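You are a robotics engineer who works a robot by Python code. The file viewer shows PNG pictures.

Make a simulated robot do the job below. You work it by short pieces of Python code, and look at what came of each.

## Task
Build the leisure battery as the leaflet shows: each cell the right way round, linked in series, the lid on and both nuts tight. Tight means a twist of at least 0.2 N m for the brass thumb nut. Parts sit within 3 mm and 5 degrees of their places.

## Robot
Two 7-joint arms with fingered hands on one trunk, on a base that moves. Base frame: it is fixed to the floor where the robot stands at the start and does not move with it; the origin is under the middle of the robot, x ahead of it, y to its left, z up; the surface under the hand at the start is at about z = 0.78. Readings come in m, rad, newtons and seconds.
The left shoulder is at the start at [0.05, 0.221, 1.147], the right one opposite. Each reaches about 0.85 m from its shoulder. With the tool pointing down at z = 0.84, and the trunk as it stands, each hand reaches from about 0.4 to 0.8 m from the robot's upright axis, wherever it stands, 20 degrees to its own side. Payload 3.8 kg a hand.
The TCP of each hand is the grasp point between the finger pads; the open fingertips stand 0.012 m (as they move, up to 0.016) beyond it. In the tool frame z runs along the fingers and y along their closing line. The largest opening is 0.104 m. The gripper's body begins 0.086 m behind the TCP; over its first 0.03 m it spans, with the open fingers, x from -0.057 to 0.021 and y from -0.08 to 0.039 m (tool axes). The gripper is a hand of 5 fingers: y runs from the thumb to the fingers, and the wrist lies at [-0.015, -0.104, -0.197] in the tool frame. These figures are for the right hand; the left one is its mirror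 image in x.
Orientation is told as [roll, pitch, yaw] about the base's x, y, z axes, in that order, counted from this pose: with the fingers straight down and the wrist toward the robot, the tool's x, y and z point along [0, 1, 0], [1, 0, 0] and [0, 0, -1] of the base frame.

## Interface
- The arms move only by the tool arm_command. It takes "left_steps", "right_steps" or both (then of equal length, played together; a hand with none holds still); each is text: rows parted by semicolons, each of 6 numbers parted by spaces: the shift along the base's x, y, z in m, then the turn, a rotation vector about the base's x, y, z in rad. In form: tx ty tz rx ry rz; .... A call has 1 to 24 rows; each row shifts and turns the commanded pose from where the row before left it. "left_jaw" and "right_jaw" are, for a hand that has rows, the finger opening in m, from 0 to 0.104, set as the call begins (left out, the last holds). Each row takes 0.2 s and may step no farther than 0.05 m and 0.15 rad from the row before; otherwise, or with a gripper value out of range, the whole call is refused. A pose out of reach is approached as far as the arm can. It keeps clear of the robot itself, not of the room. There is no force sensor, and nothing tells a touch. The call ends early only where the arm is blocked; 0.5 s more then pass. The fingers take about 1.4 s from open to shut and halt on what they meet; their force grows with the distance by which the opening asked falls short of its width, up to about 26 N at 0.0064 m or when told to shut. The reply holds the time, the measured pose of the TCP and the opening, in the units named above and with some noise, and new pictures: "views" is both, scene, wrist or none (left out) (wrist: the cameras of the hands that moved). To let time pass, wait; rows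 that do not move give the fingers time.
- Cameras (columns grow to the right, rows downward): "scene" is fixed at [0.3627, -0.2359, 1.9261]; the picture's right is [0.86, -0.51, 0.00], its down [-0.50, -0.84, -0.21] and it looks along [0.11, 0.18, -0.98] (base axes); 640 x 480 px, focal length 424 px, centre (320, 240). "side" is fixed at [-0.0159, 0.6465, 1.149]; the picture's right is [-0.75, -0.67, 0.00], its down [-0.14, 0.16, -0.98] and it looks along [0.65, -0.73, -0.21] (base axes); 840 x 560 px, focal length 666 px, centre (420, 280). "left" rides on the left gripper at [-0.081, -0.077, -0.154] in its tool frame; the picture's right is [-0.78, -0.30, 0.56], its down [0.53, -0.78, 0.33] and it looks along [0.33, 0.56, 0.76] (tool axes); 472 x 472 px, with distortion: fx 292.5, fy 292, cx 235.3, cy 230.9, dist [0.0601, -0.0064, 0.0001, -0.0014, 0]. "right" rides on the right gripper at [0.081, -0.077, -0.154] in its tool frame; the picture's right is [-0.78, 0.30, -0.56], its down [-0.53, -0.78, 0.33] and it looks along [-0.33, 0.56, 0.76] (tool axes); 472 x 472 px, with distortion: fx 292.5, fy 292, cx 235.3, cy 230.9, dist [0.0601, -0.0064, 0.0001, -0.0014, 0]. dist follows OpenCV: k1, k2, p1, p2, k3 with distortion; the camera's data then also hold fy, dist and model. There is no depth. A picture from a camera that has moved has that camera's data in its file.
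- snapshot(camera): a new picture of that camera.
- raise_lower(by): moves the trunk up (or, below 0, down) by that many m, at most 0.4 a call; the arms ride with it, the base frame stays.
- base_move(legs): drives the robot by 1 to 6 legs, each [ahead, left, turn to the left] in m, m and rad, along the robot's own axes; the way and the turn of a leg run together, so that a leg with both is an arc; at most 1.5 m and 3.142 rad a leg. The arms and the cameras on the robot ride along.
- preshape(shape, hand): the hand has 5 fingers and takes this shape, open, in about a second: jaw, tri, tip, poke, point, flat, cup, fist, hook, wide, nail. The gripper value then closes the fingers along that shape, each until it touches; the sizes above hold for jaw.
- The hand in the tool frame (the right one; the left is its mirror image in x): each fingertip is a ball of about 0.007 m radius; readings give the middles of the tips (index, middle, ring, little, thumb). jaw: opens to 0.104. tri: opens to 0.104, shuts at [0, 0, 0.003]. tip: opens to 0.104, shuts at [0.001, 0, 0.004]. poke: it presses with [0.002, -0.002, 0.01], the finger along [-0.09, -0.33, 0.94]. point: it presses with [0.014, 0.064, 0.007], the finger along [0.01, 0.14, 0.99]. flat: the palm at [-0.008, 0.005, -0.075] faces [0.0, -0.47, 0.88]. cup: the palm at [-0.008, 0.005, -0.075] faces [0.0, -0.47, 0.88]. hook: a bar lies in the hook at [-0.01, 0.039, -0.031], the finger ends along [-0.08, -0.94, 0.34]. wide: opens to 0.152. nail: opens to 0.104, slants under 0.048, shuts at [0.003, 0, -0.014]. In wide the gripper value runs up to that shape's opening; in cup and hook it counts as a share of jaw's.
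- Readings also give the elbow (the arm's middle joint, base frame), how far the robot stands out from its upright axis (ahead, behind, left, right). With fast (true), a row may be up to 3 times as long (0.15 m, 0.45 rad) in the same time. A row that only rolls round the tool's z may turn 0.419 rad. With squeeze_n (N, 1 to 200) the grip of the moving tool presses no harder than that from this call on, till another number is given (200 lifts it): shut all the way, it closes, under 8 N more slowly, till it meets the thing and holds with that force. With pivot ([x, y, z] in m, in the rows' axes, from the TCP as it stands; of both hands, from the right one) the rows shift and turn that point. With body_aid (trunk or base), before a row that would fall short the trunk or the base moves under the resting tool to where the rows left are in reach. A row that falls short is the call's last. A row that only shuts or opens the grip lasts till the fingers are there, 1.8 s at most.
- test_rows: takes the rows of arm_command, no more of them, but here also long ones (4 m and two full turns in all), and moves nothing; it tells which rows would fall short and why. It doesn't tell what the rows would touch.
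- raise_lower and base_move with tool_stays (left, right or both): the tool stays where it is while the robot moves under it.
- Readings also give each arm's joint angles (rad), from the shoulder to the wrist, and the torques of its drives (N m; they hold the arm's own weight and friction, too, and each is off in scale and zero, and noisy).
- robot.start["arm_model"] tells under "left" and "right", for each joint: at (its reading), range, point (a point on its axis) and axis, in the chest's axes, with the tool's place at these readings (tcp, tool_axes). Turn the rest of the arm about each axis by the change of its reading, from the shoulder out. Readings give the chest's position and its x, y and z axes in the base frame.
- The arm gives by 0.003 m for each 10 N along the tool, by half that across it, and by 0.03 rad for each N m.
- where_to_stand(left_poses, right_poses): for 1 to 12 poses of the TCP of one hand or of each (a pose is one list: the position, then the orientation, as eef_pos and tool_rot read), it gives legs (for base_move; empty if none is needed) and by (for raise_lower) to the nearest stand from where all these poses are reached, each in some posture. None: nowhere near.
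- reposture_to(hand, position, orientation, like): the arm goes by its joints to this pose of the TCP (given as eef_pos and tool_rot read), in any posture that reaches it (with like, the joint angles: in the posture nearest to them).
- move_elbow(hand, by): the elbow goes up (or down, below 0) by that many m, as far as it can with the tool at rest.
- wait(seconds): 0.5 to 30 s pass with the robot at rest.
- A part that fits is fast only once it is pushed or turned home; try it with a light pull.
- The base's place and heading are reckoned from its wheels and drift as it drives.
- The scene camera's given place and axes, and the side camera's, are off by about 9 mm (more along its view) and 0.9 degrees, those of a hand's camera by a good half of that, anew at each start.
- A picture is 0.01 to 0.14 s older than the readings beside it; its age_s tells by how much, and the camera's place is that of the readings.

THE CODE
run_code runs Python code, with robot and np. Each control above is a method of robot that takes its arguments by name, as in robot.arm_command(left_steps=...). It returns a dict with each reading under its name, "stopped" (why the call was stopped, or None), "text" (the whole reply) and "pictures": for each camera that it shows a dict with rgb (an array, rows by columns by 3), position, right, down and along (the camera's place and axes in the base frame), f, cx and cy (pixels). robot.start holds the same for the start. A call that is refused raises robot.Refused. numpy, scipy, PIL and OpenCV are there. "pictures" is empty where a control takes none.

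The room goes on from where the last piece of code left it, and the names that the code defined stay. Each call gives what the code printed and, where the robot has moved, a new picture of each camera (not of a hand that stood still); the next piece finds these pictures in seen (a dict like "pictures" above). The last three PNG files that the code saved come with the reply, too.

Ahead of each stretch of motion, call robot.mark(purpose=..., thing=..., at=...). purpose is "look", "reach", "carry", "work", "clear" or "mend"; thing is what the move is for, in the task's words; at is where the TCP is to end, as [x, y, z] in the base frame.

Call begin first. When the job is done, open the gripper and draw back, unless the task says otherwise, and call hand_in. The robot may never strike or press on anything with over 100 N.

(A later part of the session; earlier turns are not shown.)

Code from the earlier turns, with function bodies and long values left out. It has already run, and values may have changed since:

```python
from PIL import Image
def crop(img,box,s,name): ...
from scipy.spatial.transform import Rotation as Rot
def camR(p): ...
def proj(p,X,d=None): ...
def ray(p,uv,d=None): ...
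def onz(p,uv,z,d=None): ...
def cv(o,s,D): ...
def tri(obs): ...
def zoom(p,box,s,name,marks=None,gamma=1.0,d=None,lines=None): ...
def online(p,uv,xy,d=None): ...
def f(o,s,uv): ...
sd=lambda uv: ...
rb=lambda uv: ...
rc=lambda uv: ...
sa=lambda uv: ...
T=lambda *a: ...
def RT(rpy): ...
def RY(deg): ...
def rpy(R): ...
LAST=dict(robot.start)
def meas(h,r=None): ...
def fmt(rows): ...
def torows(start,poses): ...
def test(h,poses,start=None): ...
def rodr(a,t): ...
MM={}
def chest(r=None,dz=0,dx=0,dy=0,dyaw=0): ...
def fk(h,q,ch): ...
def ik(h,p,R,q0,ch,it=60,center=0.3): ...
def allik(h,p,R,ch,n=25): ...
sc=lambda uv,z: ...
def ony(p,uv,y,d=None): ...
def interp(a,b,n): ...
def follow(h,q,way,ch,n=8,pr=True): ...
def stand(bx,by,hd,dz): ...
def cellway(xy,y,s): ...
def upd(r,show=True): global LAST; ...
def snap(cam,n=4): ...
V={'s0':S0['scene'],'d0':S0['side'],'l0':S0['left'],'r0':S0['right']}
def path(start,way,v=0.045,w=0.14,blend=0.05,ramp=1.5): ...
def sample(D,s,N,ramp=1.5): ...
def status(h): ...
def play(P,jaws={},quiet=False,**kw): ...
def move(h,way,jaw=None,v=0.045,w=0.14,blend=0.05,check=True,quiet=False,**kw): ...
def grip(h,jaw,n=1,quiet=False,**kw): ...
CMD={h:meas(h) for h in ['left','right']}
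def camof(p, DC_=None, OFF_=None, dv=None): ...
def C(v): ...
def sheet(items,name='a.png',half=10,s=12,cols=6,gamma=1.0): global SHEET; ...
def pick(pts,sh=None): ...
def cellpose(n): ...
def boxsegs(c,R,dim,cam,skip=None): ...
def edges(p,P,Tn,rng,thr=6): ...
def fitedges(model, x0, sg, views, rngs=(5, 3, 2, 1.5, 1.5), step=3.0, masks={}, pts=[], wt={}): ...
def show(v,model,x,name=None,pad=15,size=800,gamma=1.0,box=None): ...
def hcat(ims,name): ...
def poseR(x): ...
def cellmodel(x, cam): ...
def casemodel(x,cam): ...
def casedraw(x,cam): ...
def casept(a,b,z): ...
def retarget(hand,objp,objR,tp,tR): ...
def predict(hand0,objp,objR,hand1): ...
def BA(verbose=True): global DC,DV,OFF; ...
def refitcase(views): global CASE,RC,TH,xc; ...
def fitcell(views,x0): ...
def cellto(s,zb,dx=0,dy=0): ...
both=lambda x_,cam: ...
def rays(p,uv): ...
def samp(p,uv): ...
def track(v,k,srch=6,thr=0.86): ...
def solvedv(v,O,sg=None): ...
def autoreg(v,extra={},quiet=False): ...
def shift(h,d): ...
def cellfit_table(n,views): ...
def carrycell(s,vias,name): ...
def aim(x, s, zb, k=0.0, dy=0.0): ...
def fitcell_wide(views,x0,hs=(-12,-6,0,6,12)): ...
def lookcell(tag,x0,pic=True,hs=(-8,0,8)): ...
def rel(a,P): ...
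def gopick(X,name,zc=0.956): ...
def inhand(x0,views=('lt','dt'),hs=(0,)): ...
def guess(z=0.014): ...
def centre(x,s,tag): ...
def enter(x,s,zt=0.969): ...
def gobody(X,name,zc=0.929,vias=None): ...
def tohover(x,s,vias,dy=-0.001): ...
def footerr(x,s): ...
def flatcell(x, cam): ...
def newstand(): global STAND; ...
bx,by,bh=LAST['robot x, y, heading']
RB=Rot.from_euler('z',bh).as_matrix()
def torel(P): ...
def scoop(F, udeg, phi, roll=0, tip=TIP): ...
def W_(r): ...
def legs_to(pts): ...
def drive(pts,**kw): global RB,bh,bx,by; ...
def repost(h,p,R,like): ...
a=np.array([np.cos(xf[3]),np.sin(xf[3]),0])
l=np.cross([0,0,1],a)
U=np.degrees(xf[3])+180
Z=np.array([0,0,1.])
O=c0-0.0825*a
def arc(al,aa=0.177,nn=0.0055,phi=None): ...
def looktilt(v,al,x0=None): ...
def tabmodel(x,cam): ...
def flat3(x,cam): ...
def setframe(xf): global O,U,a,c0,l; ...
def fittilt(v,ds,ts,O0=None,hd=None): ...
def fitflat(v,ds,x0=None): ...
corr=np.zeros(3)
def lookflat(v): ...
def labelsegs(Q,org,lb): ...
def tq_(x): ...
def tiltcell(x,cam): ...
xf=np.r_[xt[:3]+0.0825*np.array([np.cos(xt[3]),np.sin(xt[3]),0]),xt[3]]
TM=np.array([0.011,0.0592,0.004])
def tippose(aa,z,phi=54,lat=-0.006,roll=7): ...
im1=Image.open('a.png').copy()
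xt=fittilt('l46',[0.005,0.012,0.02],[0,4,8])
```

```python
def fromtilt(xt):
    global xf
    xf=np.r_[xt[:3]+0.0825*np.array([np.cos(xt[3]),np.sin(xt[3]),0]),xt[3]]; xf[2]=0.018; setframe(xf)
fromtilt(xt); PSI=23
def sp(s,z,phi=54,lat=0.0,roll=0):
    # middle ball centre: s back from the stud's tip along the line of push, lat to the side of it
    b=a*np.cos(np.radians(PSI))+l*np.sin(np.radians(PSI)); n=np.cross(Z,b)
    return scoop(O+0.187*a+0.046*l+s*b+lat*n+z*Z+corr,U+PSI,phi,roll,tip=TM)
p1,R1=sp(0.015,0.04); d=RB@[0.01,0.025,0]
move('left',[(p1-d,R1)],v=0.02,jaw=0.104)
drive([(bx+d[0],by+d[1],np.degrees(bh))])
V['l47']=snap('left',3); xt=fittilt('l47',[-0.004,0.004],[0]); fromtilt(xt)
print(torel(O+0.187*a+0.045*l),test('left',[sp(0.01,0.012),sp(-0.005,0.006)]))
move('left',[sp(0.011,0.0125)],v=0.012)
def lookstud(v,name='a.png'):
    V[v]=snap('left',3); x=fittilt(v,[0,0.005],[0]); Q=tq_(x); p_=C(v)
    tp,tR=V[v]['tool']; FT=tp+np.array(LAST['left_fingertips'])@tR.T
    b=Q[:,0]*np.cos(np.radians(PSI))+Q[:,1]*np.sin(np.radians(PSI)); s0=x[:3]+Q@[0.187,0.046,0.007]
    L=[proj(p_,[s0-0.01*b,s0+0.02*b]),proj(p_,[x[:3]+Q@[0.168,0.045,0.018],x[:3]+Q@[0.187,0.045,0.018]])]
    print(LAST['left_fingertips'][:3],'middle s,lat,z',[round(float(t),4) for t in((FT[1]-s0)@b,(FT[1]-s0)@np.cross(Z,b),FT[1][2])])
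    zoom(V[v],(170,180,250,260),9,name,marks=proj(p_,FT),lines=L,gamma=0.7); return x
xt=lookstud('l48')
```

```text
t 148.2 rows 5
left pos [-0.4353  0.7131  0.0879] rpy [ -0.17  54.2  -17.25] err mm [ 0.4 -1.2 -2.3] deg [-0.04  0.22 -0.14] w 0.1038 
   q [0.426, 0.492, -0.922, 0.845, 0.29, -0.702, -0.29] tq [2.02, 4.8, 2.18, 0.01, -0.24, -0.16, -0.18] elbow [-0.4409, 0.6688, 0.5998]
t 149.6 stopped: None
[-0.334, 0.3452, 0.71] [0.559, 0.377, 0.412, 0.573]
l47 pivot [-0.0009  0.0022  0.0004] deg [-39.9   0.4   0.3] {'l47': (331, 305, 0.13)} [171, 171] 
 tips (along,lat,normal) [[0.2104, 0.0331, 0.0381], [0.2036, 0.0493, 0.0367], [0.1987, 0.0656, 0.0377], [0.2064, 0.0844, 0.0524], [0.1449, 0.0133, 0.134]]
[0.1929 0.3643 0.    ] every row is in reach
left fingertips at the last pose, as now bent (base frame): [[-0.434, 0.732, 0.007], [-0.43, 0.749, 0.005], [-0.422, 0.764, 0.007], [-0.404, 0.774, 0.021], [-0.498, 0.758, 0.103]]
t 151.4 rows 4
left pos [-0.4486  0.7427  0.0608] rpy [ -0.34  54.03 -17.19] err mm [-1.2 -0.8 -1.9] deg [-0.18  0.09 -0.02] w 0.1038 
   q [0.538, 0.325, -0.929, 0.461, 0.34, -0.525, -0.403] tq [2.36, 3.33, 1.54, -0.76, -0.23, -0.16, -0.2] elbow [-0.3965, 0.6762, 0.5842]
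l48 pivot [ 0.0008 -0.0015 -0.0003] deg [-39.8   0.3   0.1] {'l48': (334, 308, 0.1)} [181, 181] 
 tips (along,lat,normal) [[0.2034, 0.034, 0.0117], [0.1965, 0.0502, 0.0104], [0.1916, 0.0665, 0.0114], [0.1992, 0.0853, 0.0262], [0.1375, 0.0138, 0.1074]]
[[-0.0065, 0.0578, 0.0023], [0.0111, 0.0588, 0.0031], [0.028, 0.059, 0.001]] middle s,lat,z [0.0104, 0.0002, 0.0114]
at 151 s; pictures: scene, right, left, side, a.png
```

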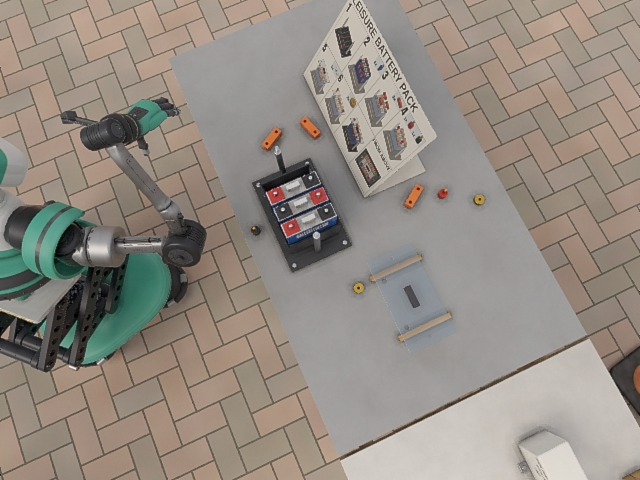

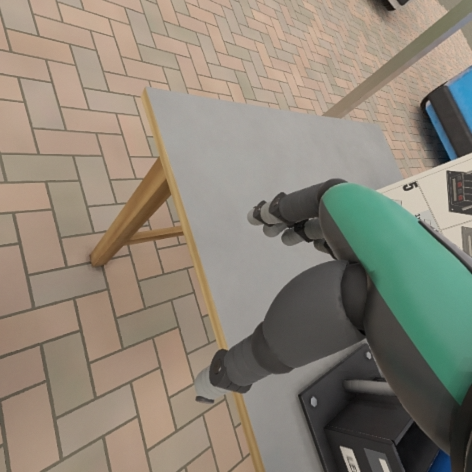

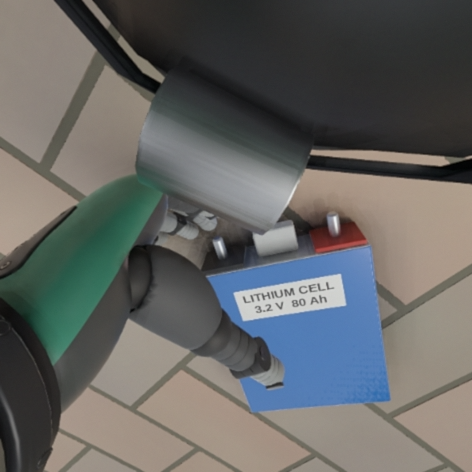

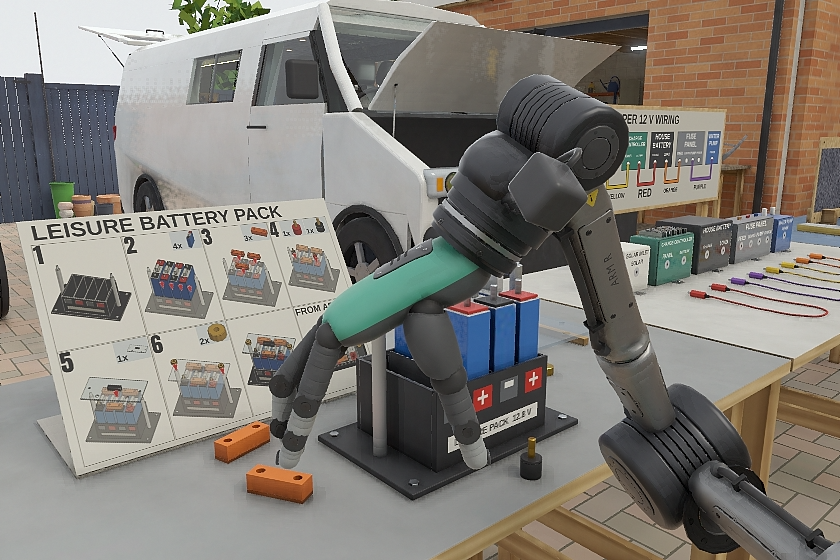

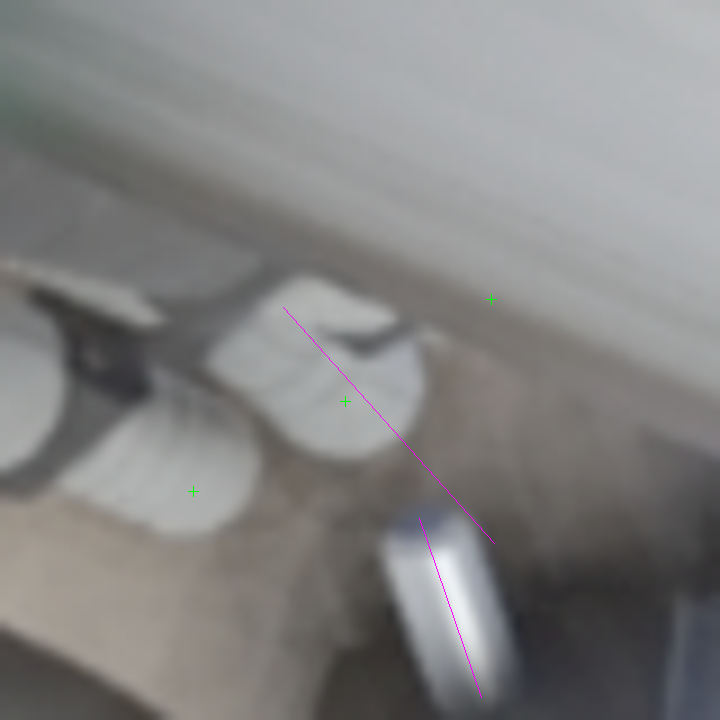

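```python
import inspect
print(O,a,l,U,xf,xt,PSI)
status('left')
```

```text
[-0.5975  0.8326  0.    ] [ 0.7673 -0.6413  0.    ] [ 0.6413  0.7673 -0.    ] 140.10912130114986 [-0.5342  0.7797  0.018  -0.6962] [-0.5978  0.8309 -0.0003 -0.6944  0.006   0.0019] 23
left pos [-0.4486  0.7427  0.0608] rpy [ -0.34  54.03 -17.19] err mm [-1.2 -0.8 -1.9] deg [-0.18  0.09 -0.02] w 0.1038 
   q [0.538, 0.325, -0.929, 0.461, 0.34, -0.525, -0.403] tq [2.36, 3.33, 1.54, -0.76, -0.23, -0.16, -0.2] elbow [-0.3965, 0.6762, 0.5842]
at 151 s; pictures: none, as the robot has not moved
```

```python
print(TM)
x=lookstud('r1')
V['r1s']=snap('side',2); V['r1c']=snap('scene',2)
from PIL import Image
Image.fromarray(V['r1']['rgb']).resize((944,944),Image.LANCZOS).save('b.png')
Image.fromarray(V['r1c']['rgb']).save('c.png')
print(LAST['text'])
```

```text
[0.011  0.0592 0.004 ]
r1 pivot [ 0.0008 -0.0015 -0.0003] deg [-39.8   0.3   0.1] {'r1': (334, 308, 0.1)} [182, 182] 
 tips (along,lat,normal) [[0.2034, 0.034, 0.0117], [0.1965, 0.0502, 0.0104], [0.1916, 0.0665, 0.0114], [0.1992, 0.0853, 0.0262], [0.1375, 0.0138, 0.1074]]
[[-0.0065, 0.0578, 0.0023], [0.0111, 0.0588, 0.0031], [0.028, 0.059, 0.001]] middle s,lat,z [0.0104, 0.0002, 0.0114]
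time: 151.4
left_eef_pos: [-0.4486, 0.7427, 0.0608]
left_tool_rot: [-0.006, 0.943, -0.3]
left_width: 0.1038
left_shape: jaw
left_fingertips: [[-0.0065, 0.0578, 0.0023], [0.0111, 0.0588, 0.0031], [0.028, 0.059, 0.001], [0.0423, 0.0553, -0.0193], [0.0002, -0.0599, 0.0023]]
left_joint angles: [0.538, 0.325, -0.929, 0.461, 0.34, -0.525, -0.403]
left_joint torques: [2.36, 3.33, 1.54, -0.76, -0.23, -0.16, -0.2]
left_elbow: [-0.3965, 0.6762, 0.5842]
right_eef_pos: [0.2552, 0.3969, 0.9527]
right_tool_rot: [0.002, 0.002, 0.71]
right_width: 0.1038
right_shape: jaw
right_fingertips: [[0.0064, 0.0579, 0.0035], [-0.0114, 0.0591, 0.0035], [-0.0279, 0.0588, 0.0001], [-0.0425, 0.0571, -0.019], [0.0003, -0.0587, 0.002]]
right_joint angles: [1.937, 1.283, -0.375, 1.993, -1.607, 2.014, -2.567]
right_joint torques: [8.6, 3.2, 5.34, -0.7, -0.33, -0.79, 0.13]
right_elbow: [0.1781, 0.1306, 0.8791]
left joints allow a turn about the tool's z of: [0.0, -0.524]
trunk travel left (down, up): [0.001, 0.458]
robot x, y, heading: [-0.334, 0.3451, 0.71]
stands out: [0.559, 0.377, 0.417, 0.572]
chest position: [-0.2455, 0.4228, 0.8882]
chest axes: [[0.6493, 0.5589, -0.5158], [-0.6524, 0.7579, 0.0], [0.3909, 0.3365, 0.8567]]
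at 151 s; pictures: a.png, b.png, c.png
```

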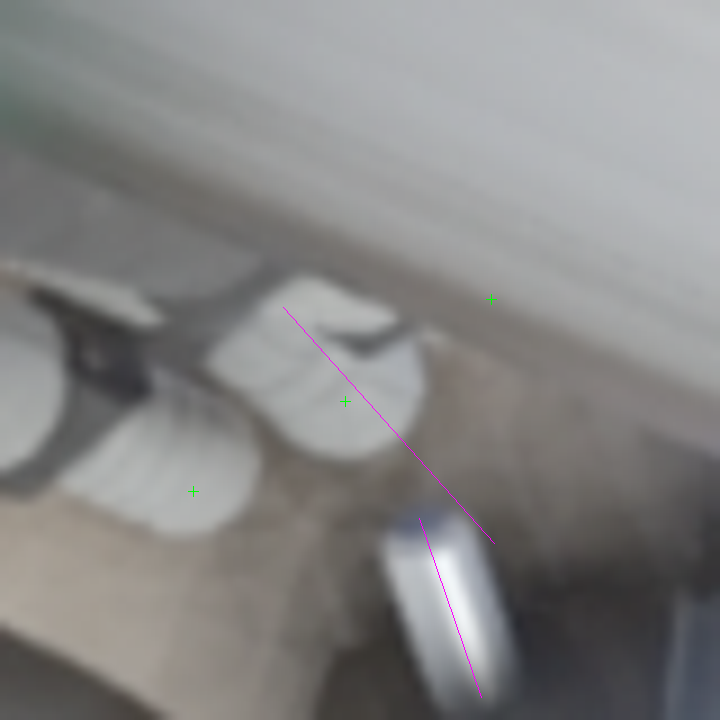

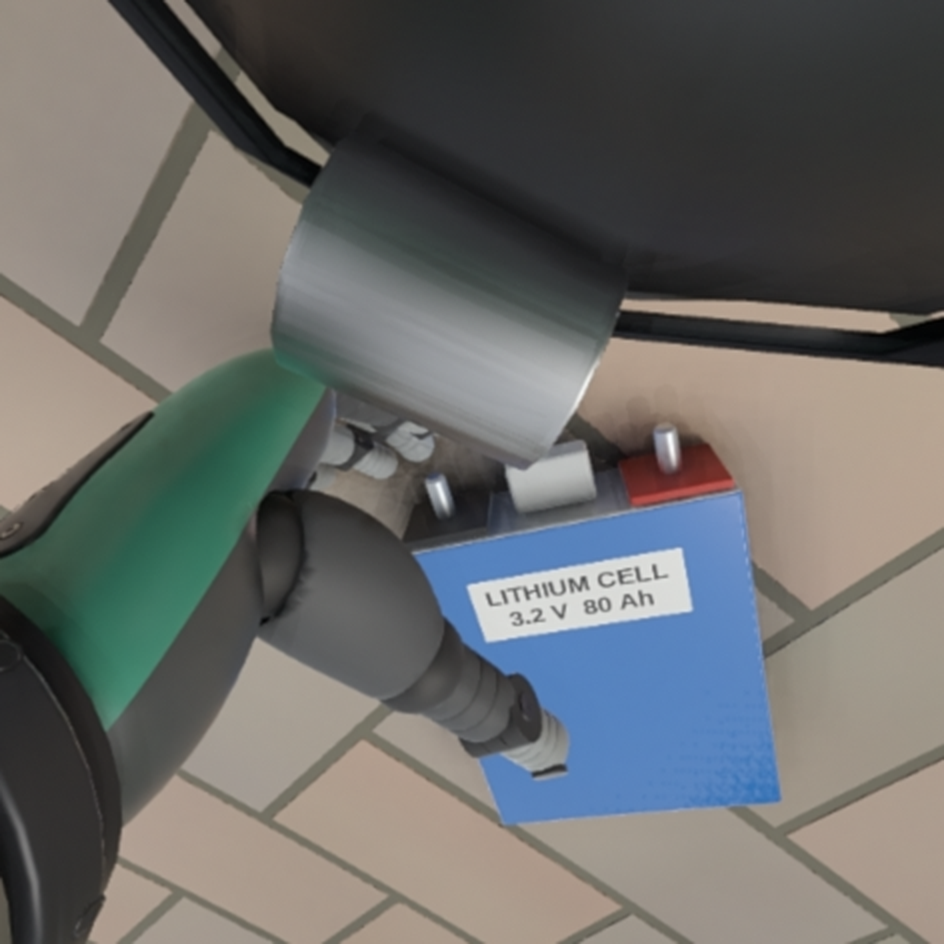

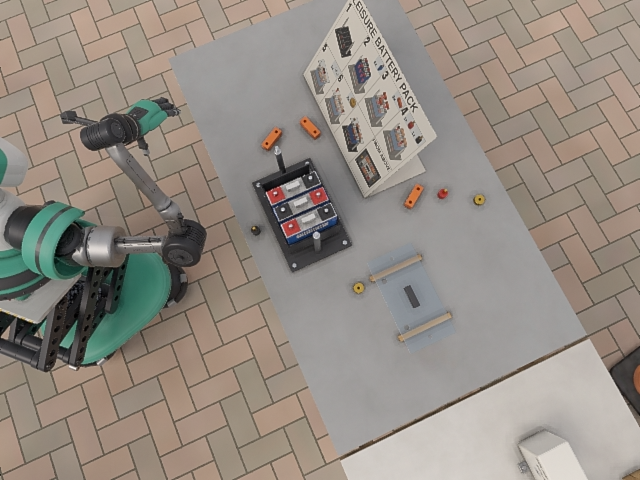

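```python
import linecache
bx,by,bh=LAST['robot x, y, heading']; RB=Rot.from_euler('z',bh).as_matrix(); ch=chest()
TF=np.array([0.012,0.106,-0.019])
def pinch(h,F,inw,fwd,yaw=0,tip=None):
    # robot frame; F middle ball; fingers lean inward by inw and forward by fwd (deg)
    s=1 if h=='left' else -1; tip=(TF if tip is None else tip)*[s,1,1]
    R=RY(90*s); R=Rot.from_euler('x',-s*np.radians(62+inw)).as_matrix()@R
    R=Rot.from_euler('y',-np.radians(fwd)).as_matrix()@Rot.from_euler('z',np.radians(yaw)).as_matrix()@R
    return W_(np.array(F)-R@tip),RB@R
for h in ['left','right']:
    s=1 if h=='left' else -1
    sh=fk(h,LAST[h+'_joint angles'],ch)[2][1]; print(h,'shoulder',torel(sh))
    for x_,inw,fwd in [(0.35,10,12),(0.35,5,12),(0.33,12,8),(0.33,8,5),(0.31,15,8)]:
        p,R=pinch(h,(x_,s*0.072,0.018),inw,fwd); wr=p+R@[s*0.015,-0.1044,-0.1972]
        print(x_,inw,fwd,'fingerdir',(RB.T@R@[0,0.88,0.47]).round(2),'wrist',torel(wr).round(3),'d %.4f'%np.linalg.norm(wr-sh),'cam',torel(p+R@[-s*0.081,-0.077,-0.154]).round(3))
        for q,m,el in allik(h,p,R,ch,8)[:3]: print('      ',q.round(2),round(m,2),torel(el).round(2))
        up=(p+[0,0,0.25],R)
        pre=[(CMD[h][0]+[0,0,0.3],CMD[h][1]),(W_((0.42,0.3,0.4)),R)] if h=='left' else []
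        print('   ',test(h,pre+[up,(p,R)])[:600].replace('\n',' | '))
print(MM['left']['rg'],MM['right']['rg'])
zoom(V['s24'],(0,200,170,430),4,'a.png',gamma=0.7)
```

```text
left shoulder [0.1517 0.2225 0.8679]
0.35 10 12 fingerdir [ 0.2  -0.18 -0.96] wrist [0.294 0.176 0.267] d 0.6192 cam [0.396 0.144 0.248]
       [ 0.89  0.1  -2.17  0.4  -2.33 -0.39 -0.23] 0.37 [0.24 0.23 0.59]
       [ 0.59  0.04 -0.54  0.4   1.74 -0.47  0.42] 0.37 [0.19 0.22 0.58]
       [ 0.56 -0.11  0.17  0.4   1.06 -0.61  0.37] 0.29 [0.19 0.19 0.58]
    every row is in reach | left fingertips at the last pose, as now bent (base frame): [[-0.086, 0.606, 0.059], [-0.098, 0.595, 0.054], [-0.112, 0.586, 0.051], [-0.136, 0.589, 0.057], [-0.084, 0.56, 0.168]]
0.35 5 12 fingerdir [ 0.21 -0.09 -0.97] wrist [0.292 0.154 0.275] d 0.6133 cam [0.395 0.125 0.254]
       [ 0.58  0.1  -0.83  0.54  1.71 -0.29  0.73] 0.5 [0.18 0.23 0.58]
       [ 0.56  0.08 -0.73  0.54 -1.54  0.32 -2.4 ] 0.48 [0.18 0.23 0.58]
       [ 0.92  0.14 -2.1   0.54  1.01  0.22  2.64] 0.37 [0.25 0.24 0.59]
    left hand would fall short: row 4 (row 4: the arm would meet the robot's body; short by 0.019 m and 0.0 rad; no clear posture reaches the last pose from here; with body_aid the robot looks for a place from which the rows are in reach) | left fingertips at the last pose, as now bent (base frame): [[-0.083, 0.604, 0.056], [-0.095, 0.593, 0.051], [-0.11, 0.584, 0.048], [-0.134, 0.586, 0.056], [-0.075, 0.551, 0.161]]
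0.33 12 8 fingerdir [ 0.14 -0.21 -0.97] wrist [0.292 0.185 0.267] d 0.6187 cam [0.392 0.151 0.242]
       [ 0.59  0.06 -0.59  0.42  1.73 -0.53  0.52] 0.39 [0.19 0.22 0.58]
       [ 0.57  0.05 -0.49  0.42 -1.51  0.55 -2.62] 0.38 [0.19 0.22 0.58]
       [ 0.91  0.12 -2.23  0.42 -2.4  -0.43 -0.08] 0.33 [0.24 0.23 0.59]
    left hand would fall short: row 4 (row 4: the arm would meet the robot's body; short by 0.187 m and 0.0 rad; no clear posture reaches the last pose from here; with body_aid the robot looks for a place from which the rows are in reach) | left fingertips at the last pose, as now bent (base frame): [[-0.1, 0.596, 0.059], [-0.112, 0.584, 0.056], [-0.126, 0.575, 0.054], [-0.151, 0.579, 0.06], [-0.095, 0.558, 0.171]]
0.33 8 5 fingerdir [ 0.09 -0.14 -0.98] wrist [0.304 0.167 0.275] d 0.6143 cam [0.404 0.136 0.243]
       [ 0.59  0.09 -0.73  0.52 -1.59  0.46 -2.28] 0.49 [0.19 0.23 0.58]
       [ 0.62  0.13 -0.89  0.52  1.72 -0.42  0.86] 0.49 [0.19 0.24 0.58]
       [ 0.52 -0.06 -0.11  0.52  1.01 -0.6   0.78] 0.34 [0.17 0.2  0.58]
    left hand would fall short: row 4 (row 4: the arm would meet the robot's body; short by 0.045 m and 0.0 rad; another posture of the arm reaches the last pose; with body_aid the robot looks for a place from which the rows are in reach) | left fingertips at the last pose, as now bent (base frame): [[-0.096, 0.595, 0.056], [-0.108, 0.584, 0.053], [-0.123, 0.575, 0.053], [-0.147, 0.578, 0.061], [-0.082, 0.555, 0.166]]
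0.31 15 8 fingerdir [ 0.13 -0.26 -0.95] wrist [0.273 0.198 0.26 ] d 0.6200 cam [0.373 0.162 0.238]
       [ 0.86  0.12 -2.22  0.38 -2.41 -0.52 -0.1 ] 0.34 [0.23 0.23 0.58]
       [ 0.56  0.05 -0.46  0.38  1.73 -0.61  0.38] 0.34 [0.18 0.22 0.58]
       [ 0.55 -0.11  0.33  0.38  0.97 -0.75  0.33] 0.3 [0.18 0.2  0.58]
    left hand would fall short: row 4 (row 4: the arm would meet the robot's body; short by 0.213 m and 0.0 rad; no clear posture reaches the last pose from here; with body_aid the robot looks for a place from which the rows are in reach) | left fingertips at the last pose, as now bent (base frame): [[-0.116, 0.584, 0.061], [-0.128, 0.573, 0.057], [-0.143, 0.564, 0.056], [-0.167, 0.568, 0.061], [-0.116, 0.55, 0.174]]
right shoulder [ 0.152  -0.2197  0.8679]
0.35 10 12 fingerdir [ 0.2   0.18 -0.96] wrist [ 0.294 -0.176  0.267] d 0.6190 cam [ 0.396 -0.144  0.248]
       [ 0.59  0.04 -0.54  0.41  1.74 -0.48  0.42] 0.38 [ 0.19 -0.22  0.58]
       [ 0.9   0.11 -2.17  0.41 -2.33 -0.39 -0.23] 0.37 [ 0.24 -0.23  0.59]
       [ 0.56 -0.11  0.18  0.41  1.06 -0.61  0.38] 0.29 [ 0.19 -0.19  0.58]
    right hand would fall short: row 1, 2 (row 1: joint 4 at its end (1 is at the shoulder); short by 0.455 m and 1.204 rad; another posture of the arm reaches the last pose; with body_aid the robot looks for a place from which the rows are in reach) | right fingertips at the last pose, as now bent (base frame): [[-0.037, 0.552, 0.06], [-0.05, 0.542, 0.055], [-0.06, 0.528, 0.053], [-0.061, 0.504, 0.057], [-0.082, 0.559, 0.168]]
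0.35 5 12 fingerdir [ 0.21  0.09 -0.97] wrist [ 0.292 -0.154  0.275] d 0.6129 cam [ 0.395 -0.125  0.254]
       [ 0.58  0.11 -0.82  0.55  1.71 -0.3   0.73] 0.51 [ 0.18 -0.23  0.58]
       [ 0.56  0.08 -0.72  0.55 -1.54  0.32 -2.4 ] 0.49 [ 0.18 -0.22  0.58]
       [ 0.92  0.14 -2.09  0.55  1.01  0.22  2.63] 0.37 [ 0.25 -0.24  0.59]
    right hand would fall short: row 1, 2 (row 1: joint 4 at its end (1 is at the shoulder); short by 0.473 m and 1.222 rad; another posture of the arm reaches the last pose; with body_aid the robot looks for a place from which the rows are in reach) | right fingertips at the last pose, as now bent (base frame): [[-0.039, 0.555, 0.057], [-0.051, 0.544, 0.052], [-0.062, 0.531, 0.05], [-0.064, 0.507, 0.056], [-0.089, 0.57, 0.161]]
0.33 12 8 fingerdir [ 0.14  0.21 -0.97] wrist [ 0.292 -0.185  0.267] d 0.6184 cam [ 0.392 -0.151  0.242]
       [ 0.58  0.07 -0.59  0.43  1.73 -0.53  0.52] 0.39 [ 0.19 -0.22  0.58]
       [ 0.57  0.05 -0.49  0.43 -1.52  0.55 -2.62] 0.38 [ 0.19 -0.22  0.58]
       [ 0.91  0.12 -2.23  0.43 -2.4  -0.43 -0.08] 0.33 [ 0.24 -0.23  0.59]
    right hand would fall short: row 1, 2 (row 1: joint 4 at its end (1 is at the shoulder); short by 0.453 m and 1.239 rad; no clear posture reaches the last pose from here; with body_aid the robot looks for a place from which the rows are in reach) | right fingertips at the last pose, as now bent (base frame): [[-0.049, 0.539, 0.06], [-0.062, 0.529, 0.057], [-0.073, 0.515, 0.055], [-0.073, 0.491, 0.06], [-0.086, 0.549, 0.171]]
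0.33 8 5 fingerdir [ 0.09  0.14 -0.98] wrist [ 0.304 -0.167  0.275] d 0.6140 cam [ 0.404 -0.136  0.243]
       [ 0.58  0.1  -0.72  0.53 -1.59  0.46 -2.28] 0.49 [ 0.19 -0.23  0.58]
       [ 0.62  0.13 -0.89  0.53  1.72 -0.42  0.86] 0.49 [ 0.19 -0.24  0.58]
       [ 0.52 -0.06 -0.11  0.53  1.   -0.61  0.77] 0.34 [ 0.17 -0.2   0.58]
    right hand would fall short: row 1, 2 (row 1: joint 4 at its end (1 is at the shoulder); short by 0.458 m and 1.239 rad; another posture of the arm reaches the last pose; with body_aid the robot looks for a place from which the rows are in reach) | right fingertips at the last pose, as now bent (base frame): [[-0.049, 0.543, 0.057], [-0.062, 0.533, 0.054], [-0.073, 0.519, 0.054], [-0.074, 0.495, 0.061], [-0.087, 0.562, 0.167]]
0.31 15 8 fingerdir [ 0.13  0.26 -0.95] wrist [ 0.273 -0.198  0.26 ] d 0.6199 cam [ 0.373 -0.162  0.238]
       [ 0.56  0.05 -0.46  0.38  1.73 -0.62  0.38] 0.35 [ 0.18 -0.22  0.58]
       [ 0.86  0.13 -2.22  0.38 -2.41 -0.52 -0.1 ] 0.35 [ 0.23 -0.23  0.58]
       [ 0.55 -0.1   0.34  0.38  0.97 -0.75  0.33] 0.3 [ 0.18 -0.2   0.58]
    right hand would fall short: row 1, 2 (row 1: joint 4 at its end (1 is at the shoulder); short by 0.456 m and 1.257 rad; no clear posture reaches the last pose from here; with body_aid the robot looks for a place from which the rows are in reach) | right fingertips at the last pose, as now bent (base frame): [[-0.063, 0.525, 0.062], [-0.076, 0.514, 0.059], [-0.087, 0.5, 0.057], [-0.087, 0.476, 0.061], [-0.096, 0.53, 0.174]]
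[[-1.1519  2.9671]
 [-0.4014  2.5656]
 [-2.5656  2.5656]
 [ 0.0349  2.5133]
 [-2.8623  2.8623]
 [-2.0071  2.0071]
 [-3.002   3.002 ]] [[-1.1519  2.9671]
 [-0.4014  2.5656]
 [-2.5656  2.5656]
 [ 0.0349  2.5133]
 [-2.8623  2.8623]
 [-2.0071  2.0071]
 [-3.002   3.002 ]]
at 151 s; pictures: scene, side, a.png
```

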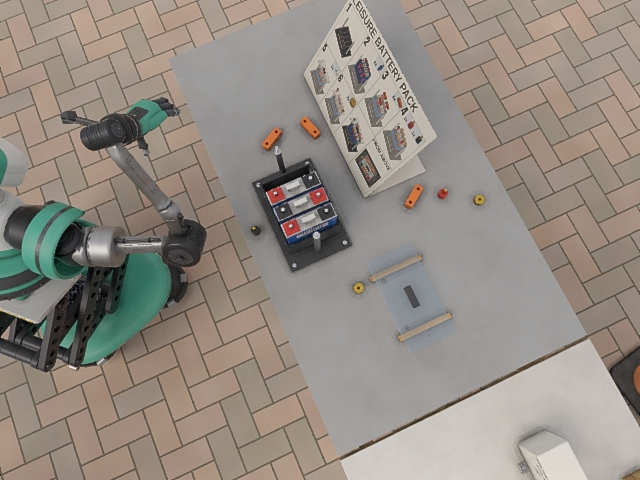

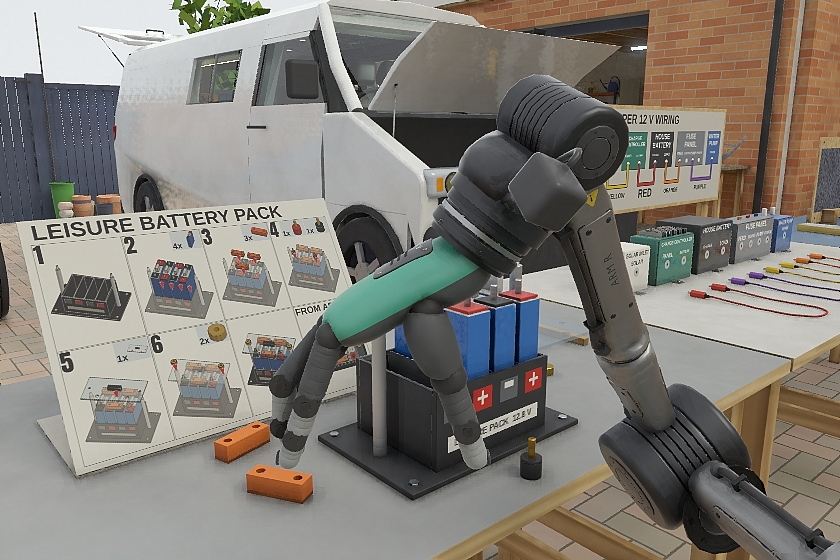

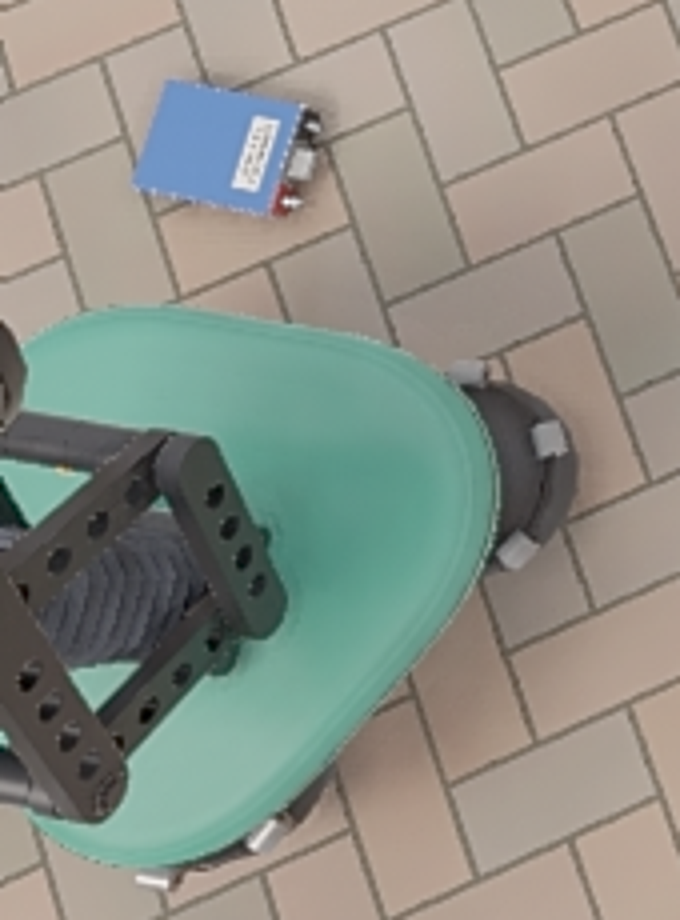

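```python
h='left'; sh=fk(h,LAST[h+'_joint angles'],ch)[2][1]
def wristof(h,P): return P[0]+P[1]@[0.015 if h=='left' else -0.015,-0.1044,-0.1972]
for x_,inw,fwd,z in [(0.35,10,8,0.016),(0.34,10,5,0.016),(0.33,12,4,0.016),(0.345,12,7,0.016),(0.335,10,6,0.014),(0.32,12,0,0.016),(0.35,8,10,0.014),(0.34,13,5,0.018),(0.34,14,5,0.02)]:
    P=pinch(h,(x_,0.072,z),inw,fwd); wr=wristof(h,P)
    pre=[(CMD[h][0]+[0,0,0.12],CMD[h][1]),pinch(h,(0.36,0.36,0.16),10,8,-40),pinch(h,(0.40,0.12,0.12),10,8),pinch(h,(x_+0.01,0.085,0.06),inw,fwd),P]
    t=test(h,pre)
    print(x_,inw,fwd,z,'wrist',torel(wr).round(3),'d %.4f'%np.linalg.norm(wr-sh),t.split('\n')[0][:230])
print(np.degrees(rpy(RB.T@CMD[h][1])),np.degrees(rpy(RB.T@P[1])))
```

```text
0.35 10 8 0.016 wrist [0.312 0.176 0.268] d 0.6222 every row is in reach
0.34 10 5 0.016 wrist [0.315 0.176 0.27 ] d 0.6215 every row is in reach
0.33 12 4 0.016 wrist [0.309 0.185 0.267] d 0.6228 every row is in reach
0.345 12 7 0.016 wrist [0.311 0.185 0.265] d 0.6247 every row is in reach
0.335 10 6 0.014 wrist [0.305 0.176 0.267] d 0.6215 every row is in reach
0.32 12 0 0.016 wrist [0.317 0.185 0.267] d 0.6240 every row is in reach
0.35 8 10 0.014 wrist [0.302 0.167 0.268] d 0.6207 every row is in reach
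0.34 13 5 0.018 wrist [0.315 0.19  0.266] d 0.6244 every row is in reach
0.34 14 5 0.02 wrist [0.315 0.194 0.266] d 0.6244 every row is in reach
[ -0.      54.     -57.5709] [-19.882   75.1508  70.7323]
at 151 s; pictures: scene, side
```

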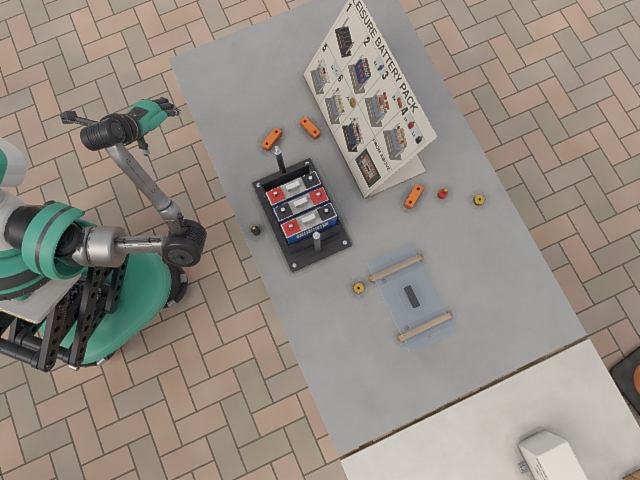

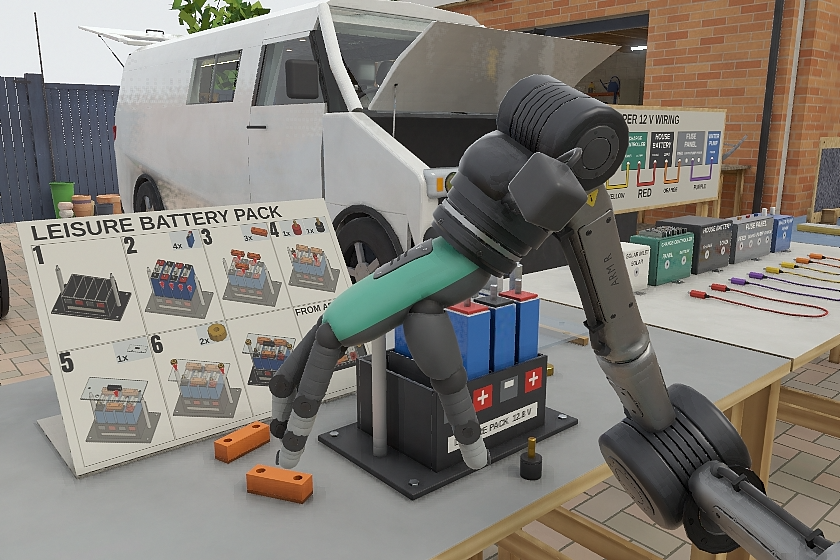

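```python
h='left'
robot.mark(purpose='mend',thing='fallen cell',at=[-0.50,0.66,0.15])
b=a*np.cos(np.radians(PSI))+l*np.sin(np.radians(PSI))
way=[(CMD[h][0]+[0,0,0.10]+0.004*b,CMD[h][1]),pinch(h,(0.36,0.36,0.16),10,8,-40),pinch(h,(0.37,0.12,0.11),10,7)]
move(h,way)
r=upd(robot.preshape(shape='flat',hand='left')); print(r['left_fingertips'],r['left_width']); status('left')
V['r2']=snap('left',2); Image.fromarray(V['r2']['rgb']).save('a.png')
```

```text
t 156.7 rows 22
left pos [-0.0989  0.638   0.2053] rpy [-20.8   70.93 110.92] err mm [-0.7 -1.  -0.4] deg [-0.29  0.2  -0.02] w 0.1038 
   q [0.25, 0.204, -0.262, 1.253, 0.951, -0.841, 1.227] tq [2.76, 0.86, 1.79, 4.11, 0.24, 0.02, -0.24] elbow [-0.442, 0.6156, 0.5814]
t 157.6 stopped: None
[[-0.0129, 0.096, -0.0236], [0.0117, 0.1018, -0.0159], [0.0318, 0.094, -0.0201], [0.0526, 0.0715, -0.03], [-0.0476, 0.0514, -0.0445]] 0.0
left pos [-0.0986  0.6384  0.2054] rpy [-20.97  70.93 110.81] err mm [-0.4 -0.6 -0.3] deg [-0.27  0.14  0.03] w 0.0 
   q [0.251, 0.204, -0.262, 1.253, 0.951, -0.841, 1.225] tq [2.55, 1.07, 1.79, 3.61, 0.13, 0.1, -0.23] elbow [-0.442, 0.6156, 0.5814]
at 158 s; pictures: scene, left, side, a.png
```

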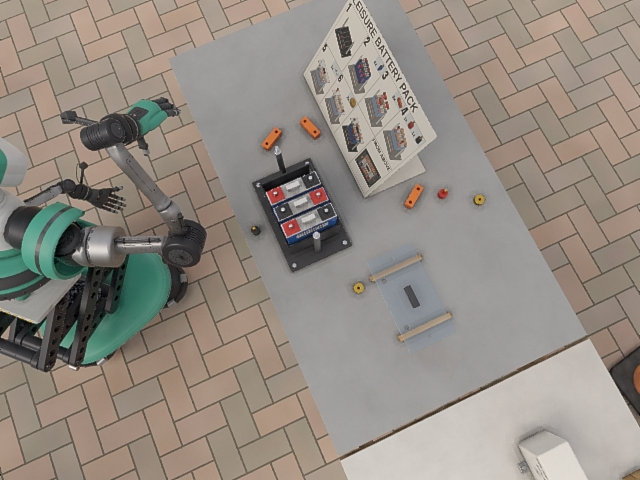

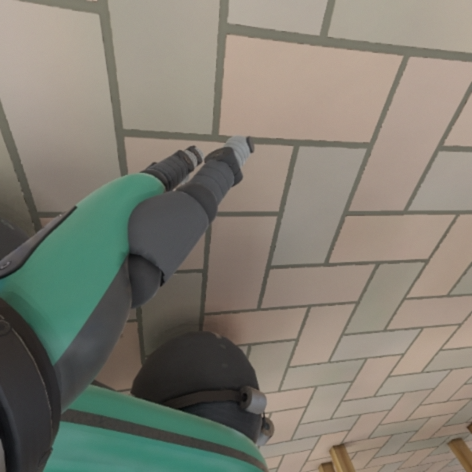

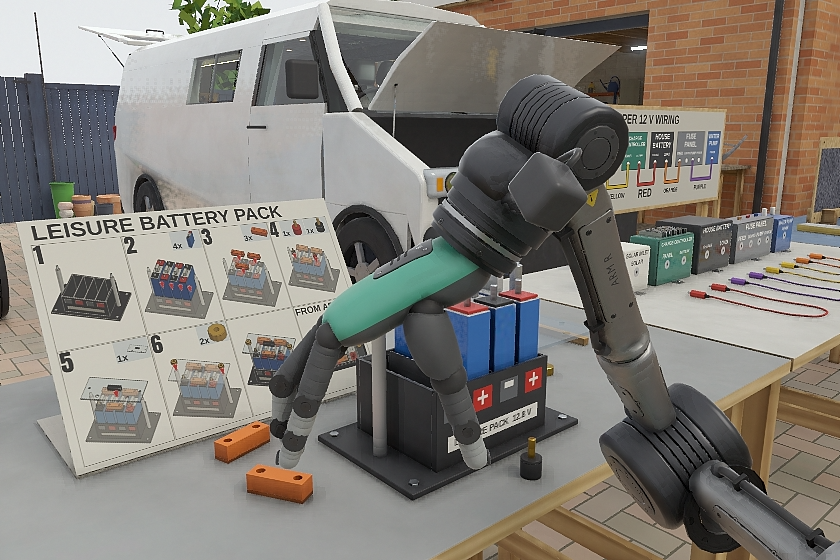

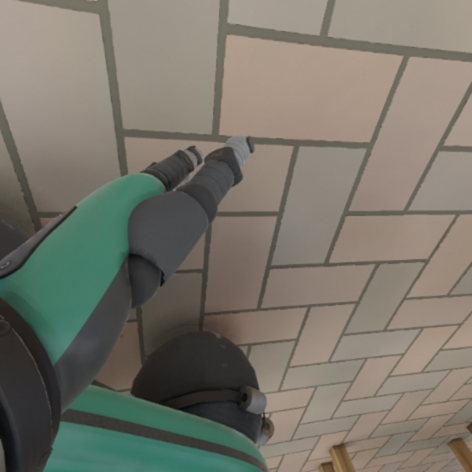

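```python
TF=np.array([0.0117,0.1018,-0.0159])
fromtilt(np.array([-0.5978,0.8309,0,-0.6944,0,0])); print(O,U)
tgt=O+(0.130+0.340)*a
pts=[(-0.255,0.325,62),(-0.165,0.445,128),(tgt[0],tgt[1],U)]
# clearance of the wheels from the cell along the legs
cellp=[O+r_*a+s_*l for r_ in(0.165,0.187) for s_ in(-0.065,-0.045,0,0.045,0.065) if not(r_>0.17 and abs(s_)>0.05)]
x,y,hh=LAST['robot x, y, heading']
for L_ in legs_to(pts):
    for k in range(8):
        hh+=L_[2]/16; x+=(L_[0]*np.cos(hh)-L_[1]*np.sin(hh))/8; y+=(L_[0]*np.sin(hh)+L_[1]*np.cos(hh))/8; hh+=L_[2]/16
        Q=Rot.from_euler('z',hh).as_matrix(); rel=np.array([Q.T@(c-[x,y,0]) for c in cellp])
        dw=min(np.min(np.hypot(*(rel[:,:2]-0.25*np.array([np.cos(t),np.sin(t)])).T)) for t in np.radians([60,-60]))
        if k%2: print(np.round([x,y,np.degrees(hh)],3),'wheel centre dist %.3f'%dw,'min r %.3f'%np.hypot(*rel[:,:2].T).min(),'elbow',(Q@torel(LAST['right_elbow'])+[x,y,0]).round(2),'hand',(Q@torel(LAST['right_eef_pos'])+[x,y,0]).round(2))
```

```text
[-0.5978  0.8309  0.    ] 140.21381070611562
[-0.315  0.337 46.01 ] wheel centre dist 0.140 min r 0.379 elbow [0.21 0.17 0.88] hand [0.27 0.44 0.95]
[-0.295  0.331 51.34 ] wheel centre dist 0.148 min r 0.393 elbow [0.25 0.22 0.88] hand [0.27 0.49 0.95]
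[-0.275  0.327 56.67 ] wheel centre dist 0.158 min r 0.406 elbow [0.28 0.26 0.88] hand [0.28 0.54 0.95]
[-0.255  0.325 62.   ] wheel centre dist 0.169 min r 0.419 elbow [0.3  0.31 0.88] hand [0.28 0.59 0.95]
[-0.22   0.344 78.5  ] wheel centre dist 0.183 min r 0.424 elbow [0.32 0.49 0.88] hand [0.21 0.75 0.95]
[-0.192  0.372 95.   ] wheel centre dist 0.209 min r 0.421 elbow [0.28 0.66 0.88] hand [0.11 0.88 0.95]
[ -0.173   0.406 111.5  ] wheel centre dist 0.241 min r 0.411 elbow [0.2  0.82 0.88] hand [-0.03  0.98  0.95]
[ -0.165   0.445 128.   ] wheel centre dist 0.275 min r 0.393 elbow [0.07 0.95 0.88] hand [-0.19  1.04  0.95]
[ -0.181   0.468 131.053] wheel centre dist 0.263 min r 0.366 elbow [0.03 0.98 0.88] hand [-0.24  1.06  0.95]
[ -0.198   0.49  134.107] wheel centre dist 0.252 min r 0.338 elbow [-0.01  1.01  0.88] hand [-0.29  1.07  0.95]
[ -0.217   0.51  137.16 ] wheel centre dist 0.242 min r 0.311 elbow [-0.06  1.04  0.88] hand [-0.33  1.09  0.95]
[ -0.237   0.53  140.214] wheel centre dist 0.233 min r 0.283 elbow [-0.11  1.07  0.88] hand [-0.39  1.1   0.95]
at 158 s; pictures: none, as the robot has not moved
```

```python
robot.mark(purpose='mend',thing='fallen cell',at=[-0.57,0.68,0.2])
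r=drive(pts); print(r['stopped'],r['time'])
V['r3']=snap('left',3); V['r3s']=snap('scene',2)
status('left'); status('right')
ch=chest()
P=pinch('right',(0.37,-0.125,0.11),10,7)
for q,m,el in allik('right',*P,ch,20): print(q.round(2),round(m,2),torel(el).round(2))
```

```text
t 163.5 stopped: None
[-0.2423, 0.5256, 2.488] [0.56, 0.388, 0.336, 0.572]
None 163.5
left pos [-0.5769  0.6998  0.2064] rpy [ -20.86   70.93 -147.42] err mm [0. 0. 0.] deg [0. 0. 0.] w 0.0 
   q [0.251, 0.206, -0.262, 1.255, 0.951, -0.843, 1.227] tq [3.3, 0.32, 2.2, 3.72, 0.13, 0.02, -0.23] elbow [-0.485, 0.3691, 0.5838]
right pos [-0.4132  1.0982  0.9524] rpy [  0.17   0.06 142.55] err mm [0. 0. 0.] deg [0. 0. 0.] w 0.1038 
   q [1.936, 1.285, -0.375, 1.993, -1.606, 2.012, -2.569] tq [9.31, 2.59, 5.44, -0.83, -0.34, -0.7, 0.14] elbow [-0.1396, 1.0734, 0.8792]
[ 0.76  0.67 -1.36  1.24  1.68 -0.28  1.45] 1.07 [ 0.21 -0.38  0.63]
[ 0.87  0.68 -1.54  1.24 -1.28  0.21 -1.75] 1.02 [ 0.23 -0.38  0.63]
[ 0.39  0.47 -0.68  1.24 -1.9   0.6  -1.77] 0.87 [ 0.14 -0.34  0.6 ]
[ 0.24  0.16 -0.18  1.24  0.93 -0.88  1.16] 0.56 [ 0.1  -0.27  0.58]
[ 1.28  0.56 -2.24  1.24  1.16  0.17  2.56] 0.32 [ 0.31 -0.36  0.66]
[ 1.43 -0.38  2.57  1.24  2.4   1.01  2.86] 0.0 [ 0.35 -0.13  0.67]
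at 164 s; pictures: scene, right, left, side
```

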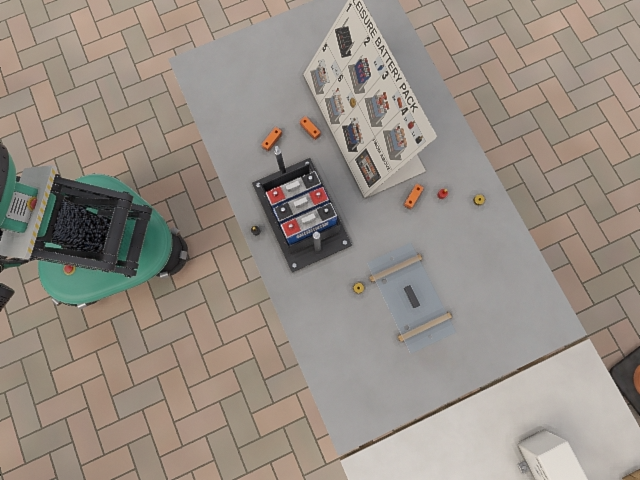

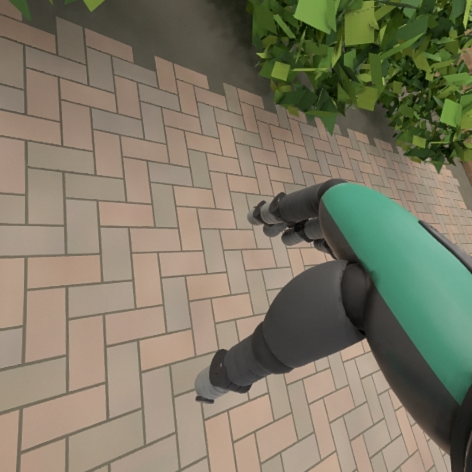

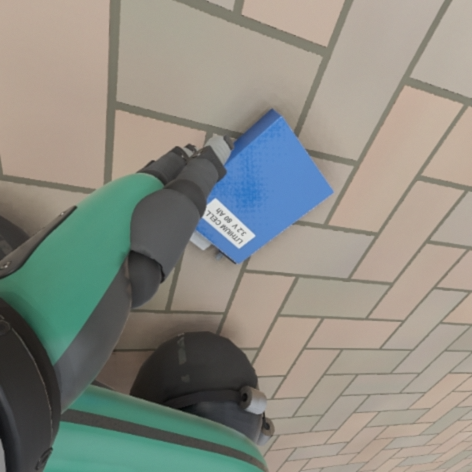

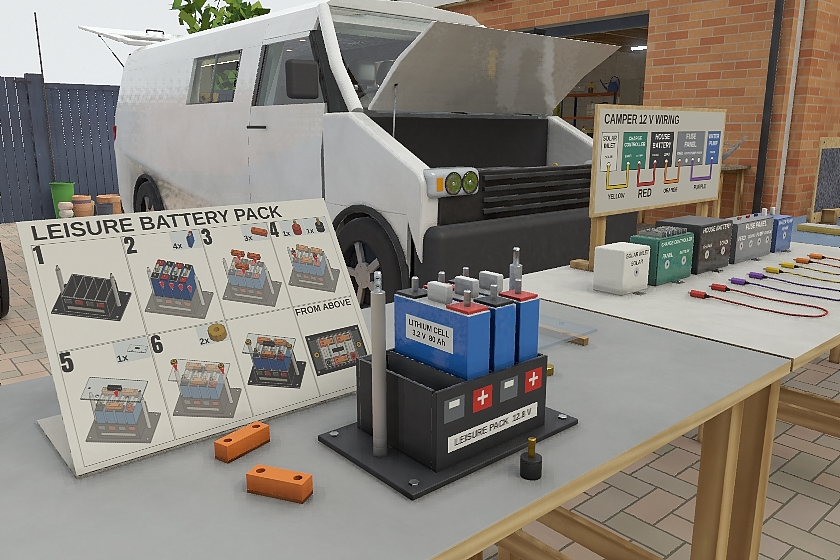

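```python
best=None
for d in [(0,0),(0.01,0),(-0.01,0),(0,0.01),(0,-0.01)]:
    x,inf=fitedges(flatcell,[xf[0]+d[0],xf[1]+d[1],0.018,xf[3]],[.03,.03,.0005,.1],['r3'],rngs=(12,8,5,3,2,1.5),step=2)
    if best is None or inf['n']['r3'][1]>best[1]['n']['r3'][1]: best=(x,inf)
xf=best[0]; print(xf,best[1]['n']); setframe(xf); print('O rel',torel(O),'pinch pt',torel(O+0.13*a),'heading rel',U-np.degrees(bh))
show('r3',flatcell,xf,'a.png',size=600,pad=30)
robot.mark(purpose='mend',thing='fallen cell',at=[float(v) for v in P[0]])
r=upd(robot.preshape(shape='flat',hand='right')); print(r['right_fingertips'])
r=repost('right',*P,[0.39,0.40,-0.65,1.24,1.2,-0.65,1.3]); print(r['time'],r['stopped'])
V['r4']=snap('right',3)
```

```text
[-0.5403  0.7777  0.0158 -0.6693] {'r3': (127, 103, 0.23)}
O rel [ 0.4724 -0.0203  0.    ] pinch pt [ 0.3424 -0.0182  0.    ] heading rel -0.8971670664354576
t 164.4 stopped: None
[[0.0109, 0.0909, -0.0184], [-0.0106, 0.1023, -0.0152], [-0.0321, 0.0911, -0.0174], [-0.053, 0.0698, -0.03], [0.0466, 0.053, -0.0463]]
t 170.4 stopped: None
right pos [-0.4879  0.8143  0.2   ] rpy [20.8  70.82 72.08] err mm [ 0.8  1.2 -2.6] deg [-0.17 -0.25 -0.21] w 0.0001 
   q [0.347, 0.41, -0.565, 1.225, 1.18, -0.667, 1.326] tq [3.93, 3.53, 1.26, 4.77, 0.79, -0.04, 0.07] elbow [-0.1415, 0.8575, 0.5947]
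170.4 None
at 170 s; pictures: scene, right, side, a.png
```

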